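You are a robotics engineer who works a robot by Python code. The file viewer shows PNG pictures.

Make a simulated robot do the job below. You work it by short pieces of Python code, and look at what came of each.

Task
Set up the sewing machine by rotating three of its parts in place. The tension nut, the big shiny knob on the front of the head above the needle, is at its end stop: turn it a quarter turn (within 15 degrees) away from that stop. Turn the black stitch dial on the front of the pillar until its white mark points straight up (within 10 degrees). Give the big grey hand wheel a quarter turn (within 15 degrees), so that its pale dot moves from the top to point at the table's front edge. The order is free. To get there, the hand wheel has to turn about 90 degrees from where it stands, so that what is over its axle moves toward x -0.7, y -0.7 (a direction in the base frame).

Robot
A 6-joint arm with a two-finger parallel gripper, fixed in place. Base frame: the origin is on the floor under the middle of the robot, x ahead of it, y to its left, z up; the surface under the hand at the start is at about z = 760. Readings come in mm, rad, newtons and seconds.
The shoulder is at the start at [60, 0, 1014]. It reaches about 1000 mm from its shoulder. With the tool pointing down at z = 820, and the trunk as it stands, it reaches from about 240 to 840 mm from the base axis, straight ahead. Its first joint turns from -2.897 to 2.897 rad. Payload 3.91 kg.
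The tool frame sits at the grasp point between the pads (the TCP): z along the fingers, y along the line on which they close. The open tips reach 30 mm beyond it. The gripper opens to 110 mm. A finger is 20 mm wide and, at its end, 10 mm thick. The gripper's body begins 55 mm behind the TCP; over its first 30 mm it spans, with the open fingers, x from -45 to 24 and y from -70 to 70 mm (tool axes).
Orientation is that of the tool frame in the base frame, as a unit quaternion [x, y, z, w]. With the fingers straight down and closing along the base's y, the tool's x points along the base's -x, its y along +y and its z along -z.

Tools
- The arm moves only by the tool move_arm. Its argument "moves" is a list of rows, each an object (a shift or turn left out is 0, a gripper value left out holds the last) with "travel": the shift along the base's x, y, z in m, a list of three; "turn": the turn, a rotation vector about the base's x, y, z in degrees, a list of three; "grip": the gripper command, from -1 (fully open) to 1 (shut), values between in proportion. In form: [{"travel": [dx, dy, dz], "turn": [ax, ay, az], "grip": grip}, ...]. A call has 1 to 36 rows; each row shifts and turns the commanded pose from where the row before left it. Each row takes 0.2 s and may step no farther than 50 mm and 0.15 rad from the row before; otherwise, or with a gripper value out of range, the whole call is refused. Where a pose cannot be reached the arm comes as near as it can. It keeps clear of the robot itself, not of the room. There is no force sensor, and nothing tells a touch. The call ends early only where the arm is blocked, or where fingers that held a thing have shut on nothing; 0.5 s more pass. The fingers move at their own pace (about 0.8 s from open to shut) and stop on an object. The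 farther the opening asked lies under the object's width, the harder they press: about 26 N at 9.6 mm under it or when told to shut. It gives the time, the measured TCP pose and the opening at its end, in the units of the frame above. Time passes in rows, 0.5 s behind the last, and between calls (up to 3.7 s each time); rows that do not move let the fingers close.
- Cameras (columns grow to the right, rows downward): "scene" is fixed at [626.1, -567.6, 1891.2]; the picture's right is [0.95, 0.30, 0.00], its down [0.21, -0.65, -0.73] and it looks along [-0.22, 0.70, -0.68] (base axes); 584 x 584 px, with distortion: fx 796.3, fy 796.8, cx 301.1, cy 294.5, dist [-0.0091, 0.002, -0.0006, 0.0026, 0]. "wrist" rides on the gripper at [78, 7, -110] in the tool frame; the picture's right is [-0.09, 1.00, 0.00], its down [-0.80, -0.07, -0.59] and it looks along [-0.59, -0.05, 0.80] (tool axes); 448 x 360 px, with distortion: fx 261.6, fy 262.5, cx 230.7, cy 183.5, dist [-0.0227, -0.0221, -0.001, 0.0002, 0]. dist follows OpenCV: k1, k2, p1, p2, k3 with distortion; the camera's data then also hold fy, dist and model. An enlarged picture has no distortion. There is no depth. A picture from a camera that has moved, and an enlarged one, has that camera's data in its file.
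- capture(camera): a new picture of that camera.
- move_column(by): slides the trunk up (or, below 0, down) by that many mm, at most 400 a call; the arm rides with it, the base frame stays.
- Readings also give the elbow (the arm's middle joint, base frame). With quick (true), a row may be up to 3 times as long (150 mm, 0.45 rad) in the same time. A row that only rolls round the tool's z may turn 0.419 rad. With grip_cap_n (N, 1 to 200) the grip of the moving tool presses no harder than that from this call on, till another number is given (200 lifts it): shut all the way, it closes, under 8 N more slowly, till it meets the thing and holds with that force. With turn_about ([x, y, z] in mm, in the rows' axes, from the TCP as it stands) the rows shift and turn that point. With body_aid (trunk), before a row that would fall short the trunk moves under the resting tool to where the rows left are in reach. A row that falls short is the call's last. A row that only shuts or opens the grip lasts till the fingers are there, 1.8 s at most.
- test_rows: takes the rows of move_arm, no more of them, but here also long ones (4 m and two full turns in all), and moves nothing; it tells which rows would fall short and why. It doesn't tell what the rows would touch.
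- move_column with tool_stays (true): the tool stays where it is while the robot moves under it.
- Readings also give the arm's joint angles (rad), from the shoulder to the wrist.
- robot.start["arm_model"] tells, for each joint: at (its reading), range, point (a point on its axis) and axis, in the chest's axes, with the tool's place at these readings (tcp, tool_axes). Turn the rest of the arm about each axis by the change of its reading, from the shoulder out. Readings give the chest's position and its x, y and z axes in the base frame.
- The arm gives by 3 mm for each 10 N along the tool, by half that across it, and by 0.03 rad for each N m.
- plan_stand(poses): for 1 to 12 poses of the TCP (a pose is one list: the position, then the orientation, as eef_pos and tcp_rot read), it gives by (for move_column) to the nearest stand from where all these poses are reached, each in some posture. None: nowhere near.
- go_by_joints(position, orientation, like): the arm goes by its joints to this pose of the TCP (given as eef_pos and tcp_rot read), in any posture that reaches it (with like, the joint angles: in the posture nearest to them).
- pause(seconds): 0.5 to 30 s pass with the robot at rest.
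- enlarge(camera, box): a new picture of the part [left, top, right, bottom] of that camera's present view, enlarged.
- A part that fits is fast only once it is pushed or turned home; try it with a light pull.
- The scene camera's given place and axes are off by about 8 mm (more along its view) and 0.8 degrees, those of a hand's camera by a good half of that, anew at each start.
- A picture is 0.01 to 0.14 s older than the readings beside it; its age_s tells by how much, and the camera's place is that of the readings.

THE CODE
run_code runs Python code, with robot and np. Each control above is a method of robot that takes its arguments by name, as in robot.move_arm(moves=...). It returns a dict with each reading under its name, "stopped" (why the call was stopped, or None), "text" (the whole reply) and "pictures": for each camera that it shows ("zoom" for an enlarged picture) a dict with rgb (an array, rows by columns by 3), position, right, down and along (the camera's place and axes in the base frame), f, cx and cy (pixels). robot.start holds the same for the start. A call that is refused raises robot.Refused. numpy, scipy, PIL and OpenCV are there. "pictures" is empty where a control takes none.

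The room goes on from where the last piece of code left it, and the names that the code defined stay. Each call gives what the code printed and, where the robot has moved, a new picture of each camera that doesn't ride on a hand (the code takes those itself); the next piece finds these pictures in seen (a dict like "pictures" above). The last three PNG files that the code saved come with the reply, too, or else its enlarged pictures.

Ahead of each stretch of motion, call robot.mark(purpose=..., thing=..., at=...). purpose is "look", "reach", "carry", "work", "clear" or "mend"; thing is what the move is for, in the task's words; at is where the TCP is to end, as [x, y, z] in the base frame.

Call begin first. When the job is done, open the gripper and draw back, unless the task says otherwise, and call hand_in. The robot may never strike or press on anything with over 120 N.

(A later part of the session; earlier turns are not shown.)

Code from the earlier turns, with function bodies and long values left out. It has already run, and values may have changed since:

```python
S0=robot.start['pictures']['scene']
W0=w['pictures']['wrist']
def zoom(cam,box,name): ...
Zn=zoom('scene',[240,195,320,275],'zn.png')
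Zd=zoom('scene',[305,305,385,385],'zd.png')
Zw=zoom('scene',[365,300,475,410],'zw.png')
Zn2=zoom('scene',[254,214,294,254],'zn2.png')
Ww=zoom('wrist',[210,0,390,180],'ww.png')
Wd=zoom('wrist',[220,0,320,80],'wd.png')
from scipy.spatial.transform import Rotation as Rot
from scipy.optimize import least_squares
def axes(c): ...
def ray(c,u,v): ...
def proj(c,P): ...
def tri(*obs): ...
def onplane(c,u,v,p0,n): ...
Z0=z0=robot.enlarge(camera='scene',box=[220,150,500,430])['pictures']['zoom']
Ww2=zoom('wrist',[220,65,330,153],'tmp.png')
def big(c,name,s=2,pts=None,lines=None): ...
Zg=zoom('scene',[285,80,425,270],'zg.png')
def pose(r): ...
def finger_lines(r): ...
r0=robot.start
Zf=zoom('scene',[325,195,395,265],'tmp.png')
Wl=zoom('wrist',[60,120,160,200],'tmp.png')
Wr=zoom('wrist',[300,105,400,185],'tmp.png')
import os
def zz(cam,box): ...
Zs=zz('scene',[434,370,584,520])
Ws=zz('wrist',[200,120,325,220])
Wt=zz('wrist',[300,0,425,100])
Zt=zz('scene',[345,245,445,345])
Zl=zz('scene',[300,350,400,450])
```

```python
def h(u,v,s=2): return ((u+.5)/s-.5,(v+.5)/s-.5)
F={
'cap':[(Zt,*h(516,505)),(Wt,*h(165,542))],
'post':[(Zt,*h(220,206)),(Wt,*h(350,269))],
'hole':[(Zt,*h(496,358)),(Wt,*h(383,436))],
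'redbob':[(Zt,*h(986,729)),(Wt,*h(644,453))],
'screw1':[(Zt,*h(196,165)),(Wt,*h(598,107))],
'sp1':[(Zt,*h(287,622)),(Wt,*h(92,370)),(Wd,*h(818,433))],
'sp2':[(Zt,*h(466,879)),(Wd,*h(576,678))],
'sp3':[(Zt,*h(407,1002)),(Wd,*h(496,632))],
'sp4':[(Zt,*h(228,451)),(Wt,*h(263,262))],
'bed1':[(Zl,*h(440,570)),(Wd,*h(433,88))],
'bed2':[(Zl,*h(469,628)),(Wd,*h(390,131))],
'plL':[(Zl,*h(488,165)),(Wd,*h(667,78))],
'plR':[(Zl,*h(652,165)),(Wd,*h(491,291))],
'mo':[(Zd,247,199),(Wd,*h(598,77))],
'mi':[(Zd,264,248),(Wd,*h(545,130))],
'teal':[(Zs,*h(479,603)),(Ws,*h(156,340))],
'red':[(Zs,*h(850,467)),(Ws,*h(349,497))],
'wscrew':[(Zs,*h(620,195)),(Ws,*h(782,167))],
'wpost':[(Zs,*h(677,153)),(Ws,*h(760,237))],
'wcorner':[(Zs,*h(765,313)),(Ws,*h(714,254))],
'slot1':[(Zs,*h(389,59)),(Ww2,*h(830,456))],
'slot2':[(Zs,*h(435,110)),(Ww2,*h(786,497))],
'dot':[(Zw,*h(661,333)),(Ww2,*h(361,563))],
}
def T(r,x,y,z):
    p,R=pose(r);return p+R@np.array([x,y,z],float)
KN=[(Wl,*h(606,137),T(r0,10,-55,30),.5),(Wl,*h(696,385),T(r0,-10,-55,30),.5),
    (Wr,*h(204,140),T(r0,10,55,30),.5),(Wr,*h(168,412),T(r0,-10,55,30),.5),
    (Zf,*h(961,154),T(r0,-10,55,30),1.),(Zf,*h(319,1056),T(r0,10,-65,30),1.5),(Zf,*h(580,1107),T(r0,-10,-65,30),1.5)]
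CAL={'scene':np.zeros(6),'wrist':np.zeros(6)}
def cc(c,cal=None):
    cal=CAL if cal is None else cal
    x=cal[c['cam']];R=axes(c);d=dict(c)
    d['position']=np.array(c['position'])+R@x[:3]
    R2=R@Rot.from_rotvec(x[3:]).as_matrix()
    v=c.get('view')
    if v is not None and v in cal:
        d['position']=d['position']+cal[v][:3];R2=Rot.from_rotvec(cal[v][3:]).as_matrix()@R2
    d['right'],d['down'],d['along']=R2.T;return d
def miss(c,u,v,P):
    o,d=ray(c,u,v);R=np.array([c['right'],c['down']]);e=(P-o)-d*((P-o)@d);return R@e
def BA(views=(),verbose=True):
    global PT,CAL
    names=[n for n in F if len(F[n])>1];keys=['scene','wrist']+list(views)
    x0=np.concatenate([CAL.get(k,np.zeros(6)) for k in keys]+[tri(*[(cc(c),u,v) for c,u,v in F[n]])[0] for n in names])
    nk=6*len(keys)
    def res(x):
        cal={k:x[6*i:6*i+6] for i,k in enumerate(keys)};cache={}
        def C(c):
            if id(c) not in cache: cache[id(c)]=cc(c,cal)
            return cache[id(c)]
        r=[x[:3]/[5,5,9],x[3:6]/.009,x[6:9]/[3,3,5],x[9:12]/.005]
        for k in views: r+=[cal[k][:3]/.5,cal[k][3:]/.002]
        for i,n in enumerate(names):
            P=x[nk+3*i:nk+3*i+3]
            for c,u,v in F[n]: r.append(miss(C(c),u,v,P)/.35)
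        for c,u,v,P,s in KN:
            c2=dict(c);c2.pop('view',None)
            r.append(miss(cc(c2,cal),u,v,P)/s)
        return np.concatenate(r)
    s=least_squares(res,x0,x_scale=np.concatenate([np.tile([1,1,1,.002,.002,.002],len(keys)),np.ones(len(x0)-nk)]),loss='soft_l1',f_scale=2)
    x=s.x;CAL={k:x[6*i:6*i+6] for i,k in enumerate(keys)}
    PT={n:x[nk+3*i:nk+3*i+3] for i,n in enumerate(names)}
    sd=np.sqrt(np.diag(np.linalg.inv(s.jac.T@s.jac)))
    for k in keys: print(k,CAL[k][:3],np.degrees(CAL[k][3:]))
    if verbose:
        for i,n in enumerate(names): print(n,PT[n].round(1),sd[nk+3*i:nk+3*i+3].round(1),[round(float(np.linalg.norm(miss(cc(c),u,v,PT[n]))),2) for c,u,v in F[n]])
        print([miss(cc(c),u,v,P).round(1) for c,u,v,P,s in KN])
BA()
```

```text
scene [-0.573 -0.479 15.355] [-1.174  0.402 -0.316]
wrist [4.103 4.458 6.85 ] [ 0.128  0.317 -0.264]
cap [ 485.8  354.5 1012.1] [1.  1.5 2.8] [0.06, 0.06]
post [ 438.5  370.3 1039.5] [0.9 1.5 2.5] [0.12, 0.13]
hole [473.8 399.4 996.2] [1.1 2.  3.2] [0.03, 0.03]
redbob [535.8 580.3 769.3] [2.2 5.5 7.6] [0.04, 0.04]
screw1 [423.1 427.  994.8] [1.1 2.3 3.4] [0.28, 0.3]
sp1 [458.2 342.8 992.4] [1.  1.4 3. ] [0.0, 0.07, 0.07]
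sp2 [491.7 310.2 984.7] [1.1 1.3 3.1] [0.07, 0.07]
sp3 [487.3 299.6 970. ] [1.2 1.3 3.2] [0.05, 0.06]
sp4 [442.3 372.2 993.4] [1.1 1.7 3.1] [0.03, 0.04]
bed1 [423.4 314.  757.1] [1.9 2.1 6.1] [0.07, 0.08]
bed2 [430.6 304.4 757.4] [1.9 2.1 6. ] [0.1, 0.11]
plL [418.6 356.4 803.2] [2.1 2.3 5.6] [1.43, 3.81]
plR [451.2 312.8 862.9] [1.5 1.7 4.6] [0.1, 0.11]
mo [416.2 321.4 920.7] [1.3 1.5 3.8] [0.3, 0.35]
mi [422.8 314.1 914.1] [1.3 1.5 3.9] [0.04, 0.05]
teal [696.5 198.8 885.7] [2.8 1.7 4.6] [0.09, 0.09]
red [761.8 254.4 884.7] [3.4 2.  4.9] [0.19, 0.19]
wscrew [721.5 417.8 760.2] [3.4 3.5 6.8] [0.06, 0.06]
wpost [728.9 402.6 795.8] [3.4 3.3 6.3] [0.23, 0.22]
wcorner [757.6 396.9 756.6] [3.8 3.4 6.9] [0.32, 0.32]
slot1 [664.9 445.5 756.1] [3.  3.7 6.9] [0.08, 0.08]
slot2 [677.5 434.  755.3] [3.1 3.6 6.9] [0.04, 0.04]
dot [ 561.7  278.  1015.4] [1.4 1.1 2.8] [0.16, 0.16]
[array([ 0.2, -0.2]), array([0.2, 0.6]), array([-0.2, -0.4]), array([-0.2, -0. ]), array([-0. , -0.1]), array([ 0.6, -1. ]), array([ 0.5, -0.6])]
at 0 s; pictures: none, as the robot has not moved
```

```python
F.pop('plL'); BA(verbose=False)
def frame(yaw):
    return np.array([np.cos(yaw),np.sin(yaw),0]),np.array([np.sin(yaw),-np.cos(yaw),0])
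UP=np.array([0,0,1.])
outer=[(163,830),(178,740),(232,625),(320,505),(430,400),(560,310),(690,252),(800,232),(900,238),(975,280),(185,905),(1020,370)]
recess=[(234,810),(248,735),(290,640),(370,530),(480,428),(600,355),(740,305),(820,298),(900,312),(955,355),(977,430),(960,535),(900,660),(800,778),(680,868),(540,930),(400,948),(300,925),(252,880)]
hub=[(490,700),(505,655),(550,595),(620,545),(690,528),(735,545),(744,580),(500,738),(550,752)]
inner=[(127,85),(135,130),(175,205),(250,295),(340,388),(440,485),(540,565),(620,615),(660,622),(667,600),(650,550),(145,73),(200,92),(260,125)]
def circ_res(c,pts,C,n,r,s=2):
    c=cc(c);out=[]
    e1=np.cross(n,UP);e1/=np.linalg.norm(e1);e2=np.cross(e1,n)
    t=np.linspace(0,2*np.pi,1441);uv=proj(c,C+r*(np.outer(np.cos(t),e1)+np.outer(np.sin(t),e2)))
    sc=np.linalg.norm(C-c['position'])/c['f']
    for p in pts:
        q=np.array(h(*p,s));i=np.argmin(((uv[:-1]-q)**2).sum(1));tg=uv[i+1]-uv[i];tg/=np.linalg.norm(tg)
        out.append((tg[0]*(q-uv[i])[1]-tg[1]*(q-uv[i])[0])*sc)
    return np.array(out)
def circle(C,n,r):
    e1=np.cross(n,UP);e1/=np.linalg.norm(e1);e2=np.cross(e1,n);t=np.linspace(0,2*np.pi,73)
    return C+r*(np.outer(np.cos(t),e1)+np.outer(np.sin(t),e2))
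def wres(x):
    C=x[:3];a,f=frame(x[3])
    return np.concatenate([circ_res(Zw,outer,C,a,x[4]),circ_res(Zw,recess,C,a,x[5]),circ_res(Zw,hub,C+a*x[6],a,x[7]),circ_res(Ww2,inner,C-a*x[8],a,x[9]),[((PT['dot']-C)@a-1.5)/1.]])
s=least_squares(wres,[561,279,950,-np.pi/4,78,65,5,24,22,78],x_scale=[1,1,1,.01,1,1,1,1,1,1])
print(s.x,np.degrees(s.x[3]),np.abs(s.fun).max(),s.fun.std())
xw=s.x;A,Fr=frame(xw[3]);WC=xw[:3]
d=PT['dot']-WC;print('dot',d@A,d@Fr,d[2],np.degrees(np.arctan2(d@Fr,d[2])))
L=[circle(WC,A,xw[4]),circle(WC,A,xw[5]),circle(WC+A*xw[6],A,xw[7]),circle(WC-A*xw[8],A,xw[9])]
big(cc(Zw),'a.png',2,lines=L);big(cc(Ww2),'b.png',2,lines=L+[circle(WC-A*42,A,48)])
c=cc(S0)
e=[onplane(c,*uv,[0,0,758],UP) for uv in [(116,148),(375,575),(583,487)]];print(e,np.degrees(np.arctan2(*(e[1]-e[0])[[1,0]])))
e=[onplane(cc(Zl),*h(*uv),[0,0,759],UP) for uv in [(0,268),(440,930),(550,958),(1167,692)]];print(np.degrees(np.arctan2(*(e[1]-e[0])[[1,0]])),np.degrees(np.arctan2(*(e[3]-e[2])[[1,0]])))
```

```text
scene [ 0.222  0.246 14.216] [-1.135  0.363 -0.307]
wrist [4.286 4.306 6.757] [ 0.077  0.251 -0.258]
[561.435 279.287 950.478  -0.79   75.558  64.418   2.314  22.027  20.173
  74.69 ] -45.24925955694887 2.8592591556307263 1.044776901340501
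dot 1.3734449558920918 0.8609194125191658 65.14926461977075 0.7570949293840052
[array([-318.364,  903.052,  758.   ]), array([566.592,  10.858, 758.   ]), array([852.23 , 262.148, 758.   ])] -45.233332288443776
-45.1618404291691 45.16419294626901
at 0 s; pictures: a.png, b.png
```

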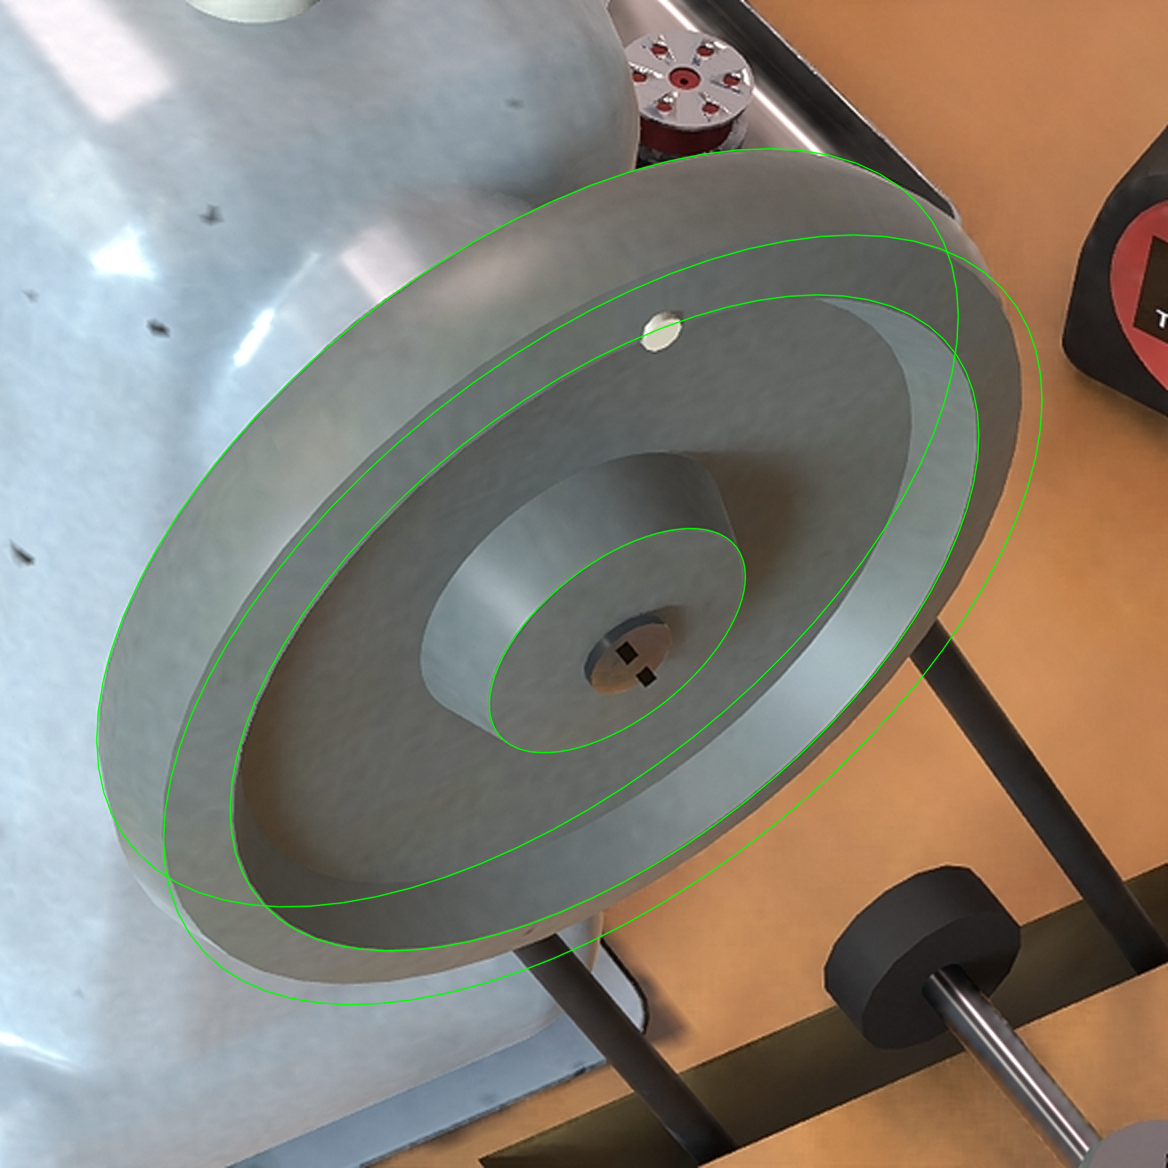

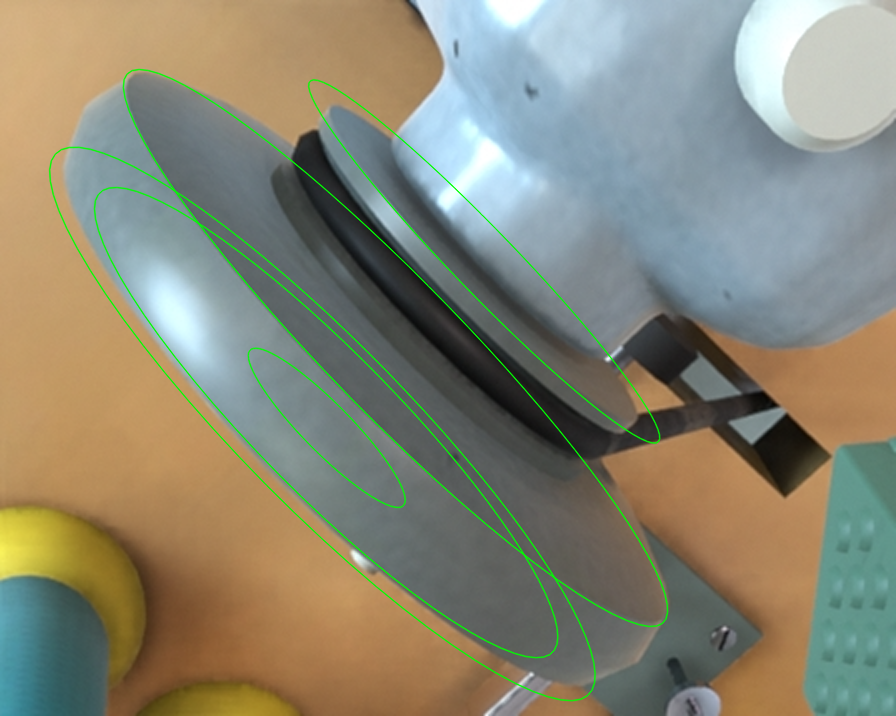

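```python
pul=[(322,120),(335,106),(325,150),(380,225),(470,320),(560,393),(620,430),(637,415)]
def wres(x):
    C=x[:3];a,f=frame(x[3])
    return np.concatenate([circ_res(Zw,outer,C-a*x[10],a,x[4]),circ_res(Zw,recess,C,a,x[5]),circ_res(Zw,hub,C+a*x[6],a,x[7]),circ_res(Ww2,inner,C-a*x[8],a,x[9]),.5*circ_res(Ww2,pul,C-a*x[11],a,x[12]),[((PT['dot']-C)@a-1.5)/1.]])
s=least_squares(wres,[561,279,950,-np.pi/4,78,65,5,24,22,78,4,42,44],x_scale=[1,1,1,.01]+[1]*9)
print(s.x,np.degrees(s.x[3]),np.abs(s.fun).max(),s.fun.std())
xw=s.x;A,Fr=frame(np.radians(-45.1));WC=xw[:3]
d=PT['dot']-WC;print('dot',d@A,d@Fr,d[2],np.degrees(np.arctan2(d@Fr,d[2])))
def M(P): d=np.array(P)-WC;return np.array([d@A,d@Fr,P[2]])
def B(a,f,z): return np.array([WC[0],WC[1],0])+a*A+f*Fr+z*UP
for n in PT: print(n,M(PT[n]).round(1))
for nm,o in {'5':((Zd,359,137),(Wd,324,131)),'3':((Zd,299,96),(Wd,380,54)),'7':((Zd,415,241),(Wd,262,197)),'lev1':((Zl,*h(235,390)),(Wd,*h(208,14))),'lev2':((Zl,*h(357,577)),(Wd,*h(82,195))),'levb':((Zd,417,535),(Wd,203,186))}.items():
    P,e=tri(*[(cc(c),u,v) for c,u,v in o]);print(nm,M(P).round(1),e)
# head: screws on top plate lie on the centre line
for uv in [(245,169),(200,116),(155,43)]: print(uv,M(onplane(cc(Z0),*uv,WC,Fr)))
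print('needle',M(onplane(cc(Zn),298,555,WC,Fr)))
for ff in (50,60,70): print(ff,M(onplane(cc(Zn2),150,222,WC+ff*Fr,Fr)),M(onplane(cc(Zn2),192,367,WC+ff*Fr,Fr)))
# thread toward the spool stand
o1,d1=ray(cc(W0),778/2,325/2);o2,d2=ray(cc(W0),702/2,75/2);n=np.cross(d1,d2)
for uv in [(365,266),(450,223),(570,160)]: print('thread',M(onplane(cc(S0),*uv,o1,n)))
```

```text
[562.062 279.654 949.483  -0.787  73.827  64.639   1.393  22.065  20.212
  74.825   3.97   39.516  45.546] -45.06465764076194 1.9014142130351368 0.6656156746903742
dot 1.1886311648454984 1.567984789011764 66.14376018042526 1.3579827867793954
cap [-106.5    1.4 1012.6]
post [-151.1   23.8 1040.1]
hole [-146.7  -21.7  996.8]
redbob [-230.2 -192.3  771.4]
screw1 [-201.8   -5.2  995.7]
sp1 [-117.7   29.2  992.9]
sp2 [-71.   28.4 985.1]
sp3 [-66.6  39.  970.4]
sp4 [-149.7   19.7  994. ]
bed1 [-121.8   74.3  757.9]
bed2 [-109.9   75.9  758.2]
plR [-101.3   55.4  863.5]
mo [-132.2   74.   921.2]
mi [-122.4   74.5  914.7]
teal [152.5 -37.9 886.1]
red [ 159.2 -123.3  885.3]
wscrew [  15.3 -209.7  761.3]
wpost [  31.2 -204.3  796.8]
wcorner [  55.5 -220.6  757.7]
slot1 [ -44.3 -189.1  757.4]
slot2 [ -27.2 -189.9  756.6]
dot [   1.2    1.6 1015.6]
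5 [-119.    53.6  944.2] [0.0, 0.0]
3 [-145.1   53.6  933.3] [0.0, 0.0]
7 [-93.4  53.1 934.7] [0.3, 0.3]
lev1 [-98.5 125.1 854. ] [0.1, 0.1]
lev2 [-61.9 124.8 852.5] [0.4, 0.4]
levb [-80.4  54.7 848.1] [0.3, 0.3]
(245, 169) [-276.608   -0.    1003.03 ]
(200, 116) [-356.05    0.   1003.13]
(155, 43) [-441.645   -0.    1024.747]
needle [-503.907    0.     723.726]
50 [-472.463   50.     881.663] [-460.098   50.     865.45 ]
60 [-450.19    60.     901.743] [-438.074   60.     885.856]
70 [-427.917   70.     921.824] [-416.049   70.     906.262]
thread [-151.495   20.481 1031.247]
thread [ -89.259  -83.735 1126.132]
thread [ -11.643 -210.151 1248.319]
at 0 s; pictures: none, as the robot has not moved
```

```python
am=robot.start['arm_model'];Q0=np.array(am['at']);RG=np.array(am['range']);JP=np.array(am['point']);JA=np.array(am['axis'])
IDX=[0,1,3,4,5,6]
def fk(q,cz=1014.3,full=False):
    R=np.eye(3);t=np.zeros(3);pts=[]
    for i in range(7):
        pts.append(R@JP[i]+t)
        if i==2: continue
        Ri=Rot.from_rotvec(JA[i]/np.linalg.norm(JA[i])*(q[i]-Q0[i])).as_matrix()
        t=t+R@(JP[i]-Ri@JP[i]);R=R@Ri
    o=np.array([-.1,.8,cz]);p=R@np.array(am['tcp'])+t+o;Rt=R@np.array(am['tool_axes']).T
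    return (p,Rt,np.array(pts)+o) if full else (p,Rt)
def ik(p,R,q0,cz=1014.3):
    def r(x):
        q=np.zeros(7);q[IDX]=x;pp,RR=fk(q,cz)
        return np.concatenate([pp-p,200*Rot.from_matrix(RR@R.T).as_rotvec()])
    s=least_squares(r,np.array(q0)[IDX]);q=np.zeros(7);q[IDX]=s.x
    return q,np.linalg.norm(s.fun)
def tool(z,x):
    z=np.array(z,float);z/=np.linalg.norm(z);x=np.array(x,float);x=x-z*(x@z);x/=np.linalg.norm(x);return np.array([x,np.cross(z,x),z]).T
def rot(ax,deg): return Rot.from_rotvec(np.array(ax)/np.linalg.norm(ax)*np.radians(deg)).as_matrix()
print('rot A +90 of up',rot(A,90)@UP)
WM=WC-10.5*A
def ok(q): return all(RG[i,0]<=q[i]<=RG[i,1] for i in IDX)
for cz in (1014.3,1120):
  for name,sx in(('cam front',1),('cam back',-1)):
    print(name,cz);q=Q0.copy()
    if sx<0:q[6]=2.8
    for th in (0,15,30,45,60,75,90):
        Rw=rot(A,th);q,e=ik(WM+Rw@UP*85,Rw@tool(-UP,sx*Fr),q,cz);print(th,q,round(e,1),ok(q))
    for nm,P in (('predial',B(-119,130,911)),('dial',B(-119,90,911)),('mid',B(-280,150,911)),('prenut',B(-440,130,890)),('nut',B(-440,85,890))):
        q,e=ik(P,rot(A,90)@tool(-UP,sx*Fr),q,cz);print(nm,q,round(e,1),ok(q))
```

```text
rot A +90 of up [-0.708 -0.706  0.   ]
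cam front 1014.3
0 [-0.639  0.686  0.     1.142 -0.     1.314 -0.144] 0.0 True
15 [-0.617  0.543  0.     1.395  0.053  0.947 -0.192] 0.0 True
30 [-0.588  0.447  0.     1.614  0.18   0.574 -0.321] 0.0 True
45 [-0.517  0.408  0.     1.744  0.708  0.29  -0.877] 0.0 True
60 [-0.27   0.465  0.     1.857  1.905  0.467 -2.218] 0.0 True
75 [-0.146  0.651  0.     1.995  2.342  0.93  -2.781] 0.0 True
90 [-0.109  0.901  0.     2.016  2.455  1.395 -3.   ] 0.0 True
predial [-0.345  1.121  0.     2.231  2.694  1.76  -3.232] 0.0 False
dial [-0.405  1.07   0.     2.141  2.762  1.635 -3.168] 0.0 False
mid [-1.07   1.131  0.     2.331  3.443  1.877 -3.048] 0.0 False
prenut [-1.569  1.112  0.     2.042  3.927  1.579 -3.133] 0.0 False
nut [-1.476  1.113  0.     1.95   3.835  1.509 -3.192] 0.0 False
cam back 1014.3
0 [-0.639  0.686  0.     1.142 -0.     1.315  2.997] 0.0 True
15 [-0.617  0.544  0.     1.395  0.053  0.947  2.95 ] 0.0 True
30 [-0.588  0.447  0.     1.614  0.18   0.574  2.82 ] 0.0 True
45 [-0.518  0.408  0.     1.744  0.707  0.29   2.265] 0.0 True
60 [-0.27   0.465  0.     1.856  1.905  0.467  0.924] 0.0 True
75 [-0.146  0.65   0.     1.995  2.342  0.93   0.361] 0.0 True
90 [-0.109  0.901  0.     2.016  2.455  1.395  0.141] 0.0 True
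predial [-0.345  1.121  0.     2.231  2.694  1.76  -0.09 ] 0.0 True
dial [-0.405  1.07   0.     2.141  2.762  1.635 -0.026] 0.0 True
mid [-1.07   1.131  0.     2.331  3.443  1.877  0.093] 0.0 False
prenut [-1.569  1.112  0.     2.042  3.927  1.579  0.009] 0.0 False
nut [-1.476  1.113  0.     1.95   3.835  1.509 -0.05 ] 0.0 False
cam front 1120
0 [-0.639  0.807  0.     1.259 -0.     1.077 -0.144] 0.0 True
15 [-0.617  0.691  0.     1.503  0.067  0.692 -0.213] 0.0 True
30 [-0.583  0.632  0.     1.687  0.318  0.324 -0.477] 0.0 True
45 [-0.391  0.637  0.     1.751  1.542  0.274 -1.826] 0.0 True
60 [-0.202  0.779  0.     1.918  2.314  0.702 -2.767] 0.0 True
75 [-0.13   1.     0.     1.97   2.451  1.174 -3.029] 0.0 False
90 [-0.108  1.236  0.     1.911  2.466  1.574 -3.145] 0.0 False
predial [-0.347  1.466  0.     2.06   2.676  1.917 -3.311] 0.0 False
dial [-0.406  1.404  0.     1.988  2.753  1.802 -3.236] 0.0 False
mid [-1.073  1.47   0.     2.169  3.468  2.045 -2.988] 0.0 False
prenut [-1.57   1.395  0.     1.904  3.934  1.68  -3.03 ] 0.0 False
nut [-1.476  1.386  0.     1.816  3.835  1.616 -3.104] 0.0 False
cam back 1120
0 [-0.639  0.807  0.     1.259 -0.     1.077  2.997] 0.0 True
15 [-0.617  0.691  0.     1.503  0.067  0.692  2.929] 0.0 True
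30 [-0.583  0.632  0.     1.687  0.318  0.324  2.664] 0.0 True
45 [-0.391  0.637  0.     1.751  1.542  0.273  1.316] 0.0 True
60 [-0.202  0.779  0.     1.918  2.314  0.702  0.375] 0.0 True
75 [-0.13   1.     0.     1.97   2.451  1.174  0.113] 0.0 True
90 [-0.108  1.236  0.     1.911  2.466  1.574 -0.003] 0.0 True
predial [-0.347  1.466  0.     2.06   2.676  1.917 -0.169] 0.0 True
dial [-0.406  1.404  0.     1.988  2.753  1.802 -0.094] 0.0 True
mid [-1.073  1.47   0.     2.169  3.468  2.045  0.153] 0.0 False
prenut [-1.57   1.395  0.     1.904  3.934  1.68   0.111] 0.0 False
nut [-1.476  1.386  0.     1.816  3.835  1.616  0.038] 0.0 False
at 0 s; pictures: none, as the robot has not moved
```

```python
TH0,TH1=B(-151.5,20.5,1031),B(-11.6,-210,1248);THR=TH0+np.outer(np.linspace(0,1.8,200),TH1-TH0)
def clear(q,cz):
    p,R,pts=fk(q,cz,True)
    seg=lambda a,b:a+np.outer(np.linspace(0,1,30),b-a)
    d=lambda S:np.linalg.norm(S[:,None]-THR[None],axis=2).min()
    box=np.array([[x,y,z] for x in(-55,25) for y in(-70,-35,0,35,70) for z in(-55,-85,-115)])@R.T+p
    return round(d(seg(pts[4],pts[5]))),round(d(seg(pts[5],p))),round(d(box))
for cz in (1014.3,880,780):
  for t0 in (-30,-20):
    print('cz',cz,'t0',t0);q=Q0.copy()
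    for th in t0+np.arange(0,91,15):
        Rw=rot(A,th);q,e=ik(WM+Rw@UP*83,Rw@tool(-UP,Fr),q,cz);print(th,q,round(e,1),ok(q),clear(q,cz))
  q=np.array([-.35,1.1,0,2.2,-.45,-1.5,0])
  for nm,P in (('predial',B(-119,130,911)),('dial',B(-119,90,911)),('mid',B(-280,150,911)),('prenut',B(-440,130,890)),('nut',B(-440,85,890))):
        q,e=ik(P,rot(A,90)@tool(-UP,Fr),q,cz);print(nm,q,round(e,1),ok(q),fk(q,cz,True)[2][3].round())
```

```text
cz 1014.3 t0 -30
-30 [-0.668  1.07   0.     0.559 -0.065  2.034 -0.129] 0.0 False (35, 35, 11)
-15 [-0.656  0.863  0.     0.869 -0.033  1.67  -0.127] 0.0 True (91, 82, 16)
0 [-0.639  0.688  0.     1.145 -0.     1.31  -0.144] 0.0 True (151, 110, 22)
15 [-0.617  0.547  0.     1.396  0.053  0.942 -0.192] 0.0 True (202, 127, 42)
30 [-0.588  0.451  0.     1.613  0.18   0.571 -0.322] 0.0 True (239, 138, 67)
45 [-0.518  0.413  0.     1.742  0.712  0.288 -0.882] 0.0 True (261, 147, 90)
60 [-0.271  0.47   0.     1.853  1.91   0.467 -2.222] 0.0 True (276, 155, 107)
cz 1014.3 t0 -20
-20 [-0.66   0.928  0.     0.771 -0.043  1.79  -0.125] 0.0 True (70, 68, 33)
-5 [-0.645  0.743  0.     1.056 -0.012  1.43  -0.136] 0.0 True (132, 102, 16)
10 [-0.625  0.589  0.     1.315  0.031  1.066 -0.171] 0.0 True (186, 122, 34)
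25 [-0.599  0.477  0.     1.546  0.121  0.693 -0.261] 0.0 True (228, 135, 59)
40 [-0.555  0.419  0.     1.716  0.434  0.353 -0.587] 0.0 True (255, 144, 83)
55 [-0.352  0.434  0.     1.795  1.573  0.35  -1.831] 0.0 True (271, 153, 102)
70 [-0.176  0.582  0.     1.958  2.26   0.768 -2.658] 0.0 True (288, 161, 116)
predial [-0.907  1.14   0.     2.288  0.129 -1.854  0.036] 0.0 True [ 287.  291. 1240.]
dial [-0.889  1.083  0.     2.189  0.106 -1.7    0.014] 0.0 True [ 284.  276. 1261.]
mid [-1.543  1.082  0.     2.151  0.761 -1.636  0.063] 0.0 True [  69.  356. 1261.]
prenut [-1.792  1.07   0.     1.779  1.028 -1.415 -0.25 ] 0.0 True [ -18.  344. 1265.]
nut [-1.703  1.075  0.     1.706  0.951 -1.355 -0.291] 0.0 True [  12.  351. 1263.]
cz 880 t0 -30
-30 [-0.668  1.073  0.     0.185 -0.086  2.404 -0.164] 0.0 False (35, 35, 11)
-15 [-0.656  0.817  0.     0.579 -0.037  2.007 -0.139] 0.0 True (91, 82, 16)
0 [-0.639  0.613  0.     0.885 -0.     1.644 -0.144] 0.0 True (151, 110, 22)
15 [-0.617  0.442  0.     1.158  0.044  1.285 -0.173] 0.0 True (202, 127, 42)
30 [-0.59   0.306  0.     1.403  0.121  0.922 -0.242] 0.0 True (239, 138, 67)
45 [-0.552  0.216  0.     1.609  0.307  0.567 -0.427] 0.0 True (261, 147, 90)
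60 [-0.445  0.189  0.     1.725  0.97   0.356 -1.115] 0.0 True (276, 155, 107)
cz 880 t0 -20
-20 [-0.66   0.893  0.     0.464 -0.05   2.132 -0.142] 0.0 False (70, 68, 33)
-5 [-0.645  0.677  0.     0.788 -0.012  1.764 -0.14 ] 0.0 True (132, 102, 16)
10 [-0.625  0.495  0.     1.07   0.028  1.405 -0.16 ] 0.0 True (186, 122, 34)
25 [-0.6    0.346  0.     1.325  0.089  1.044 -0.212] 0.0 True (228, 135, 59)
40 [-0.567  0.24   0.     1.547  0.221  0.681 -0.341] 0.0 True (255, 144, 83)
55 [-0.501  0.19   0.     1.699  0.651  0.387 -0.78 ] 0.0 True (271, 153, 102)
70 [-0.28   0.225  0.     1.807  1.701  0.474 -1.903] 0.0 True (288, 161, 116)
predial [-0.907  0.544  0.     2.348  0.128 -1.322 -0.032] 0.0 True [ 170.  141. 1274.]
dial [-0.888  0.568  0.     2.239  0.111 -1.237 -0.036] 0.0 True [ 178.  146. 1270.]
mid [-1.535  0.517  0.     2.201  0.798 -1.265 -0.299] 0.0 True [  65.  169. 1279.]
prenut [-1.782  0.685  0.     1.832  1.089 -1.248 -0.545] 0.0 True [  10.  228. 1245.]
nut [-1.693  0.716  0.     1.756  1.023 -1.178 -0.559] 0.0 True [  29.  242. 1238.]
cz 780 t0 -30
-30 [-0.672  1.139  0.    -0.223 -0.142  2.682 -0.227] 25.3 False (46, 46, 22)
-15 [-0.656  0.908  0.     0.128 -0.047  2.365 -0.157] 0.0 False (91, 82, 16)
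0 [-0.639  0.635  0.     0.573 -0.     1.934 -0.144] 0.0 True (151, 110, 22)
15 [-0.618  0.433  0.     0.894  0.043  1.557 -0.161] 0.0 True (202, 127, 42)
30 [-0.59   0.269  0.     1.172  0.104  1.188 -0.207] 0.0 True (239, 138, 67)
45 [-0.556  0.147  0.     1.413  0.219  0.823 -0.313] 0.0 True (261, 147, 90)
60 [-0.503  0.078  0.     1.597  0.527  0.497 -0.616] 0.0 True (276, 155, 107)
cz 780 t0 -20
-20 [-0.66   1.101  0.    -0.235 -0.085  2.618 -0.19 ] 1.5 False (71, 68, 33)
-5 [-0.645  1.349  0.    -0.945 -0.039  2.825 -0.175] 0.0 False (76, 102, 16)
10 [-0.625  1.449  0.    -1.325  0.093  2.845 -0.067] 0.0 False (96, 122, 34)
25 [-0.596  1.537  0.    -1.653  0.252  2.82   0.069] 0.0 False (125, 135, 59)
40 [-0.559  1.631  0.    -1.943  0.378  2.744  0.177] 0.0 False (162, 144, 83)
55 [-0.522  1.741  0.    -2.191  0.429  2.609  0.223] 0.0 False (205, 153, 102)
70 [-0.495  1.88   0.    -2.396  0.411  2.408  0.212] 0.0 False (250, 161, 116)
predial [-0.906  0.133  0.     2.245  0.168 -0.813 -0.116] 0.0 True [  64.    6. 1213.]
dial [-0.887  0.221  0.     2.151  0.144 -0.806 -0.1  ] 0.0 True [  88.   35. 1211.]
mid [-1.5    0.138  0.     2.093  0.958 -0.931 -0.703] 0.0 True [  60.    9. 1213.]
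prenut [-1.764  0.427  0.     1.779  1.193 -1.106 -0.846] 0.0 True [  34.  130. 1192.]
nut [-1.675  0.477  0.     1.703  1.139 -1.029 -0.841] 0.0 True [  43.  152. 1185.]
at 0 s; pictures: none, as the robot has not moved
```

```python
Za=zz('scene',[160,0,340,180]); big(Za,'a.png',2)
Zb=zz('scene',[264,0,584,320]); big(Zb,'b.png',2)
c=cc(S0)
for z in (1050,1100,1150,1200,1250,1300):
    P=onplane(c,232,118,[0,0,z],UP);print(P.round(),M(P).round(),'dia',round(80/796*((P-c['position'])@c['along'])))
print('base',M(onplane(c,533,290,[0,0,765],UP)),M(onplane(cc(W0),840/2,270/2,[0,0,775],UP)))
Wb=zz('wrist',[388,110,448,170]); big(Wb,'c.png',2)
```

```text
[  92.  687. 1050.] [-620.   45. 1050.] dia 155
[ 124.  612. 1100.] [-544.   76. 1100.] dia 146
[ 156.  537. 1150.] [-469.  106. 1150.] dia 137
[ 188.  462. 1200.] [-393.  136. 1200.] dia 127
[ 220.  387. 1250.] [-318.  166. 1250.] dia 118
[ 252.  312. 1300.] [-242.  196. 1300.] dia 109
base [-182.287 -412.382  765.   ] [-183.414 -395.023  775.   ]
at 0 s; pictures: a.png, b.png, c.png
```

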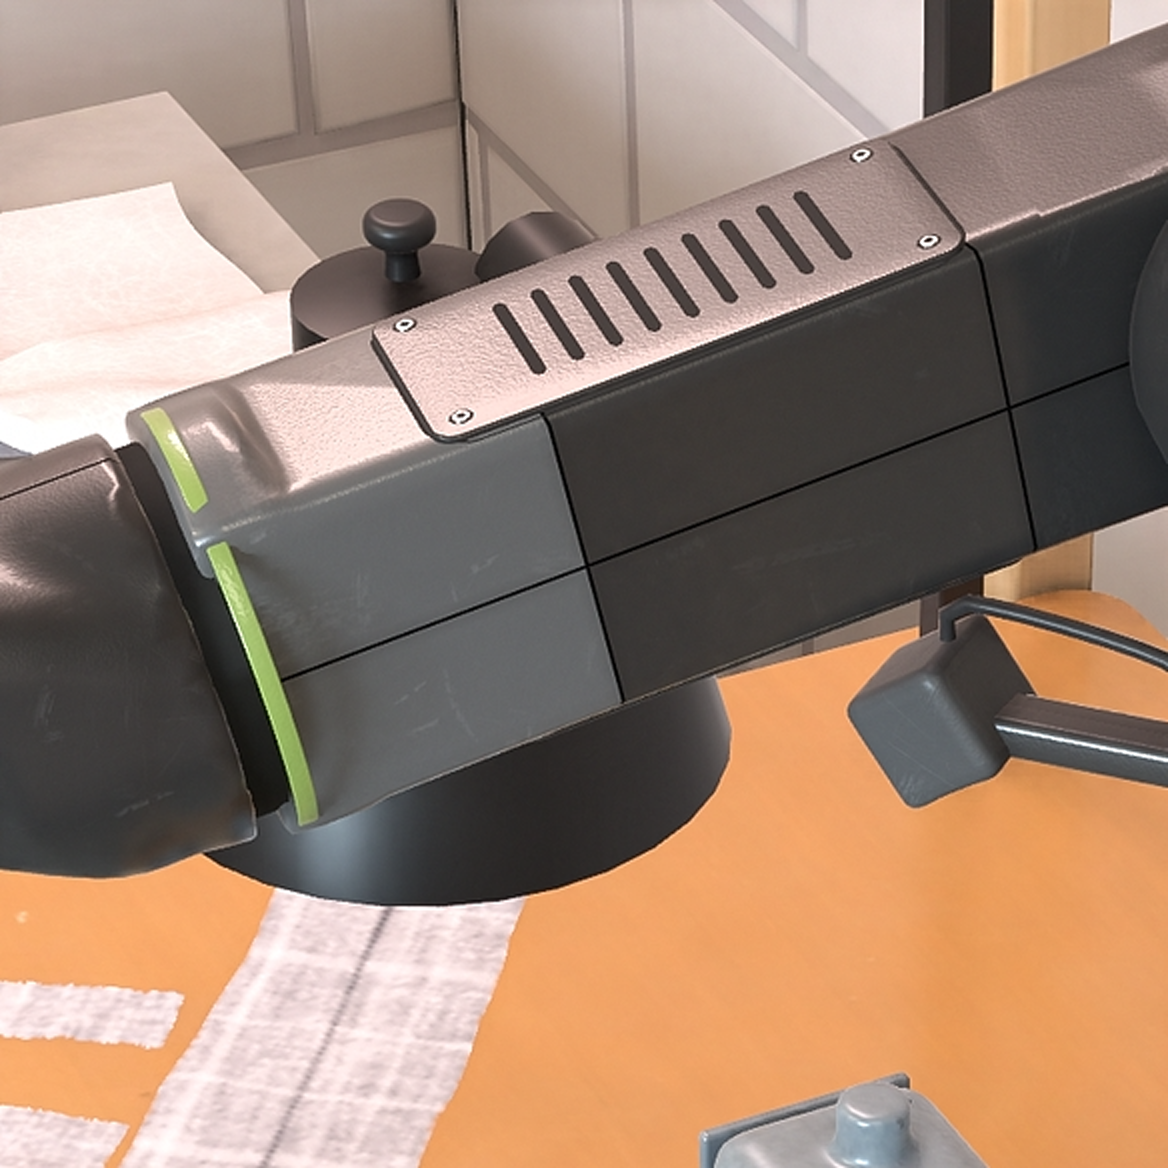

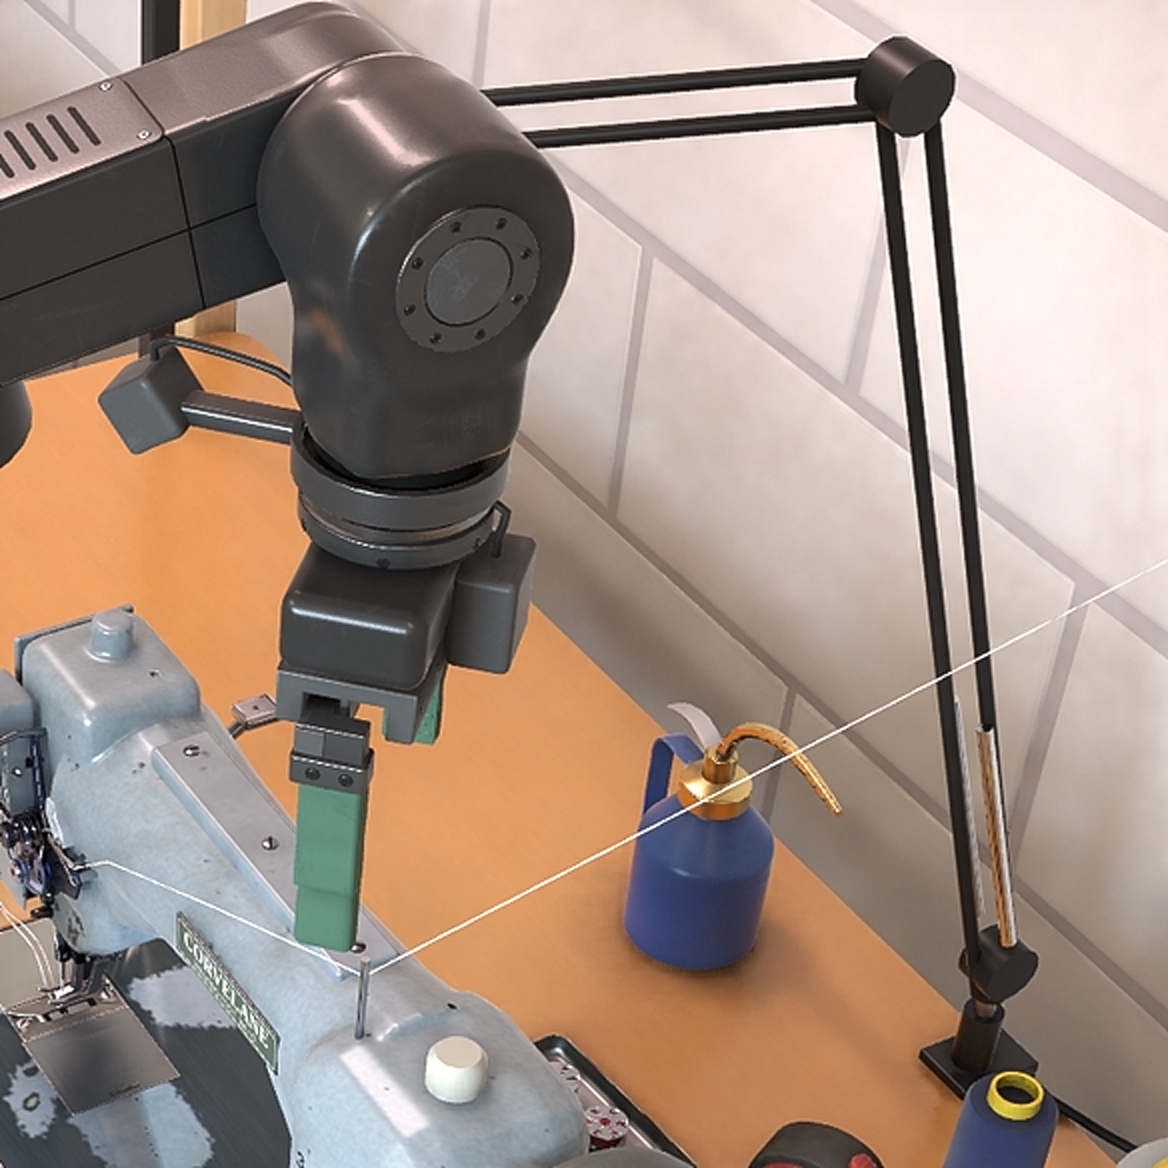

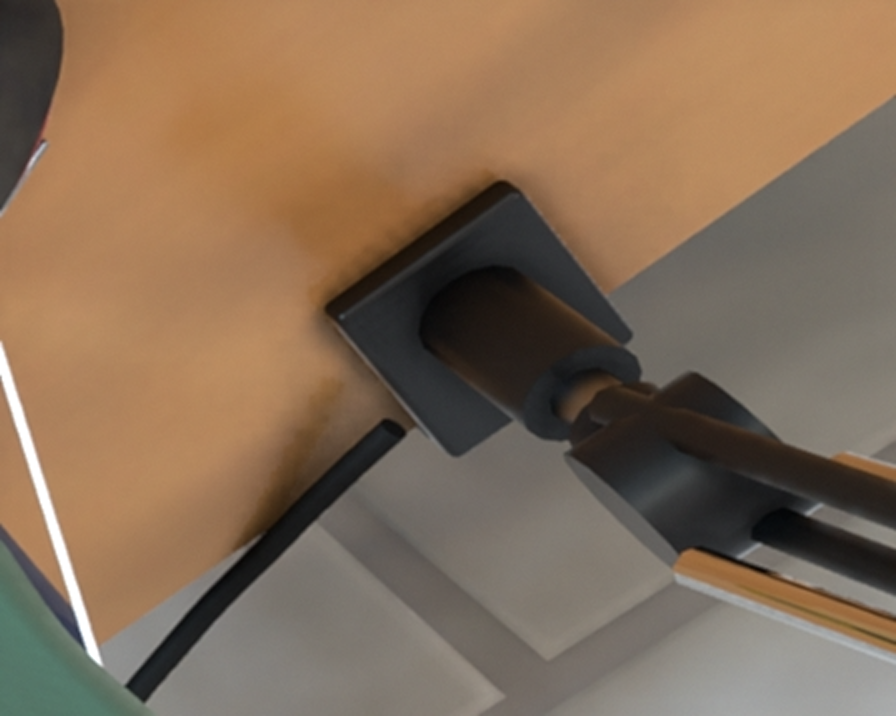

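```python
def line3(c1,p1,p2,c2,q1,q2):
    o,d1=ray(cc(c1),*p1);_,d2=ray(cc(c1),*p2);n=np.cross(d1,d2)
    return onplane(cc(c2),*q1,o,n),onplane(cc(c2),*q2,o,n)
for a1,a2,b1,b2 in [((640,410),(896,488),(973,985),(886,125)),((760,523),(896,565),(987,728),(933,125))]:
    P1,P2=line3(Wb,h(*a1),h(*a2),Zb,h(*b1),h(*b2));print(M(P1).round(),M(P2).round())
    n=np.cross(P2-P1,UP)
    for uv in [(455,765),(398,215)]:
        P=onplane(cc(Za),*h(*uv),P1,n);print('  shade',P.round(),M(P).round())
# hinge axis direction at the lamp's elbow (horizontal)
e1=onplane(cc(Zb),*h(888,76),P2,UP);e2=onplane(cc(Zb),*h(922,96),P2,UP);print(M(e2)-M(e1))
for uv in [(455,765),(398,215)]:
    P=onplane(cc(Za),*h(*uv),B(-183,-405,800),e2-e1);print('  shade',P.round(),M(P).round())
```

```text
[-186. -392.  826.] [-271. -289. 1303.]
  shade [ 111.  634. 1085.] [-569.   70. 1085.]
  shade [ 104.  633. 1251.] [-573.   75. 1251.]
[-213. -382.  985.] [-278. -322. 1292.]
  shade [  69.  732. 1019.] [-668.   31. 1019.]
  shade [  61.  732. 1199.] [-674.   35. 1199.]
[22.831 -1.294  0.   ]
  shade [ 290.  216. 1364.] [-147.  237. 1364.]
  shade [ 288.  213. 1474.] [-146.  242. 1474.]
at 0 s; pictures: none, as the robot has not moved
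```

```python
RH=rot(A,90)@tool(-UP,Fr)
Ppre=B(-445,165,895)
LAMP=np.array([onplane(cc(S0),232,118,[0,0,z],UP)+UP*dz for z in (1020,1060,1100,1150) for dz in (0,60,120)])
for cz in (880,830):
    q1,e=ik(Ppre,RH,[-1.8,.7,0,1.8,1.1,-1.25,-.5],cz);print(cz,q1,e)
    for t in np.linspace(0,1,11):
        q=Q0+(q1-Q0)*t;p,R,pts=fk(q,cz,True)
        tips=np.array([[0,y,30] for y in(-65,65)])@R.T+p
        arm=np.concatenate([a+np.outer(np.linspace(0,1,20),b-a) for a,b in((pts[3],pts[4]),(pts[4],pts[5]),(pts[5],p))])
        print(round(t,1),M(p).round(),M(tips[0]).round(),M(tips[1]).round(),'wrist',M(pts[5]).round(),'lamp',round(np.linalg.norm(arm[:,None]-LAMP[None],axis=2).min()))
print(robot.plan_stand(poses=[list(Ppre)+list(Rot.from_matrix(RH).as_quat())])['text'])
```

```text
880 [-1.864  0.654  0.     1.871  1.16  -1.294 -0.559] 2.396316341749805e-13
0.0 [ -37.  105. 1120.] [   9.  151. 1090.] [ -83.   59. 1090.] wrist [ -37.  105. 1325.] lamp 400
0.1 [-116.   41. 1073.] [ -64.   67. 1031.] [-174.    3. 1056.] wrist [ -92.   80. 1273.] lamp 358
0.2 [-204.   -3. 1035.] [-153.    5.  985.] [-269.  -31. 1031.] wrist [-151.   68. 1220.] lamp 300
0.3 [-290.  -26. 1005.] [-244.  -35.  951.] [-358.  -46. 1012.] wrist [-212.   71. 1168.] lamp 242
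0.4 [-366.  -32.  981.] [-325.  -53.  926.] [-435.  -44.  995.] wrist [-270.   87. 1118.] lamp 193
0.5 [-425.  -23.  959.] [-387.  -54.  908.] [-494.  -32.  979.] wrist [-323.  116. 1070.] lamp 162
0.6 [-466.   -2.  939.] [-426.  -40.  893.] [-534.  -11.  960.] wrist [-368.  156. 1026.] lamp 164
0.7 [-486.   28.  920.] [-442.  -13.  881.] [-554.   17.  939.] wrist [-404.  204.  986.] lamp 180
0.8 [-487.   66.  903.] [-436.   25.  875.] [-556.   51.  918.] wrist [-429.  257.  951.] lamp 196
0.9 [-472.  112.  894.] [-413.   75.  878.] [-540.   91.  902.] wrist [-443.  313.  920.] lamp 221
1.0 [-445.  165.  895.] [-380.  135.  895.] [-510.  135.  895.] wrist [-445.  370.  895.] lamp 245
830 [-1.856  0.514  0.     1.852  1.201 -1.229 -0.712] 4.65433288986667e-13
0.0 [ -37.  105. 1070.] [   9.  151. 1040.] [ -83.   59. 1040.] wrist [ -37.  105. 1275.] lamp 401
0.1 [-116.   45. 1030.] [-64.  70. 988.] [-175.    7. 1014.] wrist [ -92.   85. 1230.] lamp 359
0.2 [-204.    4. 1001.] [-153.    8.  950.] [-270.  -23.  998.] wrist [-150.   78. 1184.] lamp 305
0.3 [-290.  -18.  980.] [-244.  -31.  927.] [-359.  -35.  988.] wrist [-208.   83. 1139.] lamp 248
0.4 [-365.  -23.  966.] [-325.  -50.  913.] [-434.  -32.  980.] wrist [-265.   99. 1096.] lamp 202
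0.5 [-424.  -14.  953.] [-387.  -51.  905.] [-493.  -19.  973.] wrist [-316.  127. 1054.] lamp 175
0.6 [-465.    5.  941.] [-427.  -38.  898.] [-533.    1.  961.] wrist [-361.  165. 1015.] lamp 175
0.7 [-486.   33.  926.] [-443.  -12.  891.] [-554.   27.  946.] wrist [-397.  210.  980.] lamp 179
0.8 [-488.   70.  912.] [-437.   26.  886.] [-556.   58.  927.] wrist [-424.  261.  948.] lamp 190
0.9 [-473.  114.  900.] [-414.   75.  886.] [-541.   94.  909.] wrist [-439.  315.  919.] lamp 216
1.0 [-445.  165.  895.] [-380.  135.  895.] [-510.  135.  895.] wrist [-445.  370.  895.] lamp 245
by: 0.0
at 0 s; pictures: scene
```

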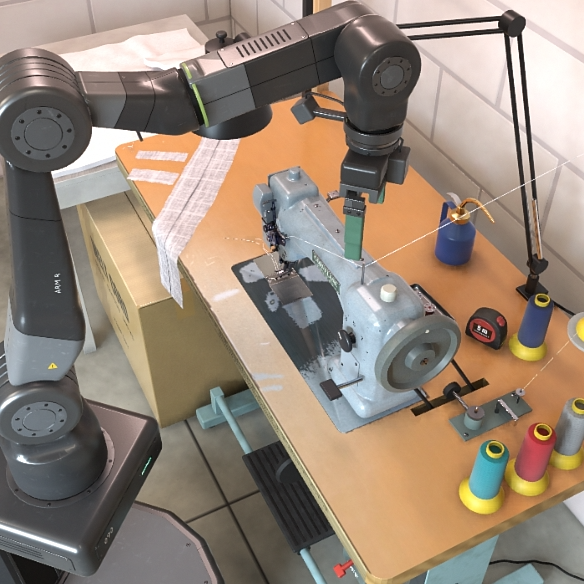

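```python
def bez(P,t):
    P=[np.array(p,float) for p in P]
    while len(P)>1: P=[a+(b-a)*t for a,b in zip(P[:-1],P[1:])]
    return P[0]
def hybrid(qa,qb,ctrl,n,cz,w5=lambda s:s):
    out=[];q=qa.copy()
    for t in np.linspace(0,1,n+1):
        s=.5*t+.5*(3*t*t-2*t**3)
        qq=qa+(qb-qa)*s;qq[4]=qa[4]+(qb[4]-qa[4])*w5(s);p=bez(ctrl,s)
        def r(x):
            z=qq.copy();z[[0,1,3]]=x;return fk(z,cz)[0]-p
        qq[[0,1,3]]=least_squares(r,q[[0,1,3]]).x;q=qq;out.append(q.copy())
    return out
def rows_from(poses,grips=None):
    rows=[]
    for i,((p0,R0),(p1,R1)) in enumerate(zip(poses[:-1],poses[1:])):
        r={'travel':[float(x) for x in (p1-p0)/1000],'turn':[float(x) for x in np.degrees(Rot.from_matrix(R1@R0.T).as_rotvec())]}
        if grips is not None: r['grip']=float(grips[i])
        rows.append(r)
    return rows
def detJ(q,cz):
    p,R=fk(q,cz);J=[]
    for i in IDX:
        d=q.copy();d[i]+=1e-5;p2,R2=fk(d,cz);J.append(np.concatenate([(p2-p)/1e-2,Rot.from_matrix(R2@R.T).as_rotvec()/1e-5]))
    return np.linalg.det(np.array(J))
def plan1(cz,qa,n=24,verbose=True):
    q1,e=ik(Ppre,RH,[-1.8,.7,0,1.8,1.1,-1.25,-.5],cz);p0=fk(qa,cz)[0]
    qs=hybrid(qa,q1,[p0,B(-200,200,960),Ppre],n,cz,lambda s:s**3)
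    ps=[fk(q,cz) for q in qs];qf=qa.copy()
    for q,(p,R) in zip(qs,ps):
        qf,e=ik(p,R,qf,cz)
        if verbose: print(M(p).round(),q.round(2),round(detJ(q,cz),4),'follow',np.abs(qf-q).max().round(2),'cam',M(p+R@[100,7,-115]).round())
    rows=rows_from(ps);print(max(np.linalg.norm(r['travel']) for r in rows),max(np.linalg.norm(r['turn']) for r in rows));return ps,rows
ps,rows=plan1(880,Q0)
ps,rows=plan1(1014.3,Q0,verbose=False)
print(robot.test_rows(moves=rows)['text'])
```

```text
[ -37.  105. 1120.] [-0.66  0.34  0.    1.03  0.    1.77  0.66] 0.068 follow 0.0 cam [-113.  171. 1235.]
[ -45.  109. 1113.] [-0.68  0.31  0.    1.09  0.    1.7   0.63] 0.0677 follow 0.0 cam [-118.  183. 1225.]
[ -54.  114. 1104.] [-0.7   0.26  0.    1.17  0.    1.61  0.6 ] 0.0665 follow 0.0 cam [-124.  198. 1211.]
[ -65.  120. 1094.] [-0.72  0.22  0.    1.26  0.    1.51  0.56] 0.0638 follow 0.0 cam [-130.  214. 1195.]
[ -77.  126. 1083.] [-0.75  0.17  0.    1.35  0.    1.4   0.52] 0.0597 follow 0.0 cam [-136.  231. 1177.]
[ -91.  132. 1071.] [-0.78  0.12  0.    1.44  0.    1.28  0.47] 0.054 follow 0.0 cam [-143.  248. 1156.]
[-107.  138. 1059.] [-0.82  0.07  0.    1.54  0.01  1.15  0.41] 0.0472 follow 0.0 cam [-149.  265. 1133.]
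[-123.  144. 1047.] [-0.85  0.02  0.    1.64  0.02  1.01  0.36] 0.0395 follow 0.0 cam [-155.  280. 1108.]
[-141.  150. 1034.] [-0.89 -0.02  0.    1.73  0.03  0.86  0.3 ] 0.0317 follow 0.0 cam [-161.  293. 1082.]
[-160.  155. 1021.] [-0.94 -0.05  0.    1.83  0.05  0.71  0.24] 0.0241 follow 0.0 cam [-167.  304. 1055.]
[-179.  160. 1008.] [-0.99 -0.08  0.    1.91  0.07  0.56  0.18] 0.0171 follow 0.0 cam [-175.  311. 1028.]
[-200.  164.  996.] [-1.04 -0.08  0.    1.99  0.1   0.4   0.12] 0.011 follow 0.0 cam [-184.  316. 1002.]
[-221.  167.  984.] [-1.09 -0.08  0.    2.06  0.15  0.24  0.05] 0.0059 follow 0.0 cam [-195.  318.  976.]
[-242.  170.  972.] [-1.16 -0.05  0.    2.11  0.2   0.08 -0.01] 0.0016 follow 0.0 cam [-209.  318.  952.]
[-264.  172.  962.] [-1.23 -0.02  0.    2.16  0.26 -0.08 -0.07] -0.002 follow 0.0 cam [-225.  317.  930.]
[-285.  174.  951.] [-1.3   0.04  0.    2.19  0.33 -0.23 -0.14] -0.005 follow 0.0 cam [-243.  314.  910.]
[-307.  174.  942.] [-1.38  0.1   0.    2.21  0.4  -0.39 -0.2 ] -0.0078 follow 0.0 cam [-263.  312.  892.]
[-328.  174.  933.] [-1.47  0.17  0.    2.21  0.49 -0.53 -0.26] -0.0106 follow 0.0 cam [-285.  309.  875.]
[-349.  174.  925.] [-1.55  0.24  0.    2.2   0.59 -0.67 -0.31] -0.0136 follow 0.0 cam [-308.  305.  860.]
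[-369.  173.  918.] [-1.63  0.32  0.    2.17  0.69 -0.8  -0.36] -0.0171 follow 0.0 cam [-332.  302.  846.]
[-387.  172.  912.] [-1.7   0.4   0.    2.13  0.79 -0.92 -0.41] -0.0214 follow 0.0 cam [-357.  298.  833.]
[-404.  170.  907.] [-1.76  0.47  0.    2.07  0.89 -1.04 -0.46] -0.0266 follow 0.0 cam [-382.  294.  821.]
[-420.  168.  902.] [-1.81  0.54  0.    2.01  0.99 -1.14 -0.5 ] -0.0326 follow 0.0 cam [-407.  290.  811.]
[-434.  167.  898.] [-1.84  0.6   0.    1.94  1.08 -1.22 -0.53] -0.0392 follow 0.0 cam [-430.  285.  802.]
[-445.  165.  895.] [-1.86  0.65  0.    1.87  1.16 -1.29 -0.56] -0.0457 follow 0.0 cam [-452.  280.  795.]
0.024472650265386184 7.321259765251924
0.02930348544304868 6.179510302522763
every row is in reach
at 0 s; pictures: scene
```

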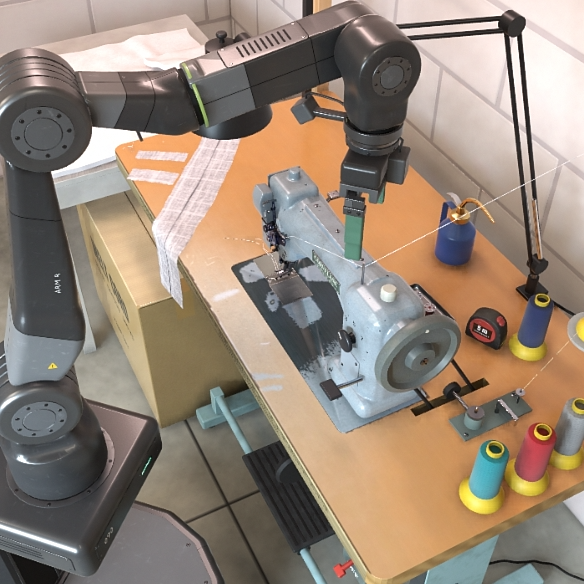

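```python
def G(w): return 1-2*w/110
robot.mark(purpose='reach',thing='tension nut',at=[float(x) for x in Ppre])
r=robot.move_column(by=-130);print(r['text'])
cz=r['chest position'][2]
ps,rows=plan1(cz,np.array(r['joint angles']),n=22,verbose=False)
ps[0]=pose(r)
rows=rows_from(ps,np.linspace(G(105),G(48),len(ps)-1))
t=robot.test_rows(moves=rows)['text'];print(t)
if 'every row is in reach' in t:
    r=robot.move_arm(moves=rows);print(r['text']);print(M(r['eef_pos']))
    r1=robot.capture(camera='wrist');W1=r1['pictures']['wrist'];W1['cam']='wrist';big(W1,'a.png',2)
```

```text
t: 2.1
eef_pos: [462.8, 232.9, 1123.6]
tcp_rot: [-0.001, 1.0, -0.001, -0.001]
grip_width: 110.0
joint angles: [-0.665, 0.342, 0.0, 1.028, 0.0, 1.773, 0.663]
elbow: [136.9, 59.2, 1303.6]
trunk travel left (down, up): [-299.0, 241.0]
chest position: [0.2, 1.2, 884.4]
chest axes: [[1.0, 0.0, -0.0006], [0.0, 1.0, -0.0008], [0.0006, 0.0008, 1.0]]
0.026763903903474787 7.951039771891012
every row is in reach
t: 7.5
eef_pos: [131.0, 478.3, 895.1]
tcp_rot: [-0.271, 0.653, 0.27, 0.654]
grip_width: 47.9
joint angles: [-1.866, 0.66, 0.0, 1.88, 1.155, -1.304, -0.543]
elbow: [-7.4, 217.5, 1254.1]
joints allow a turn about the tool's z of: [3.491, -2.443]
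trunk travel left (down, up): [-299.0, 241.0]
chest position: [-0.4, 1.2, 883.9]
chest axes: [[1.0, 0.0, 0.0008], [0.0, 1.0, -0.0014], [-0.0008, 0.0014, 1.0]]
[-444.983  165.12   895.1  ]
at 8 s; pictures: scene, a.png
```

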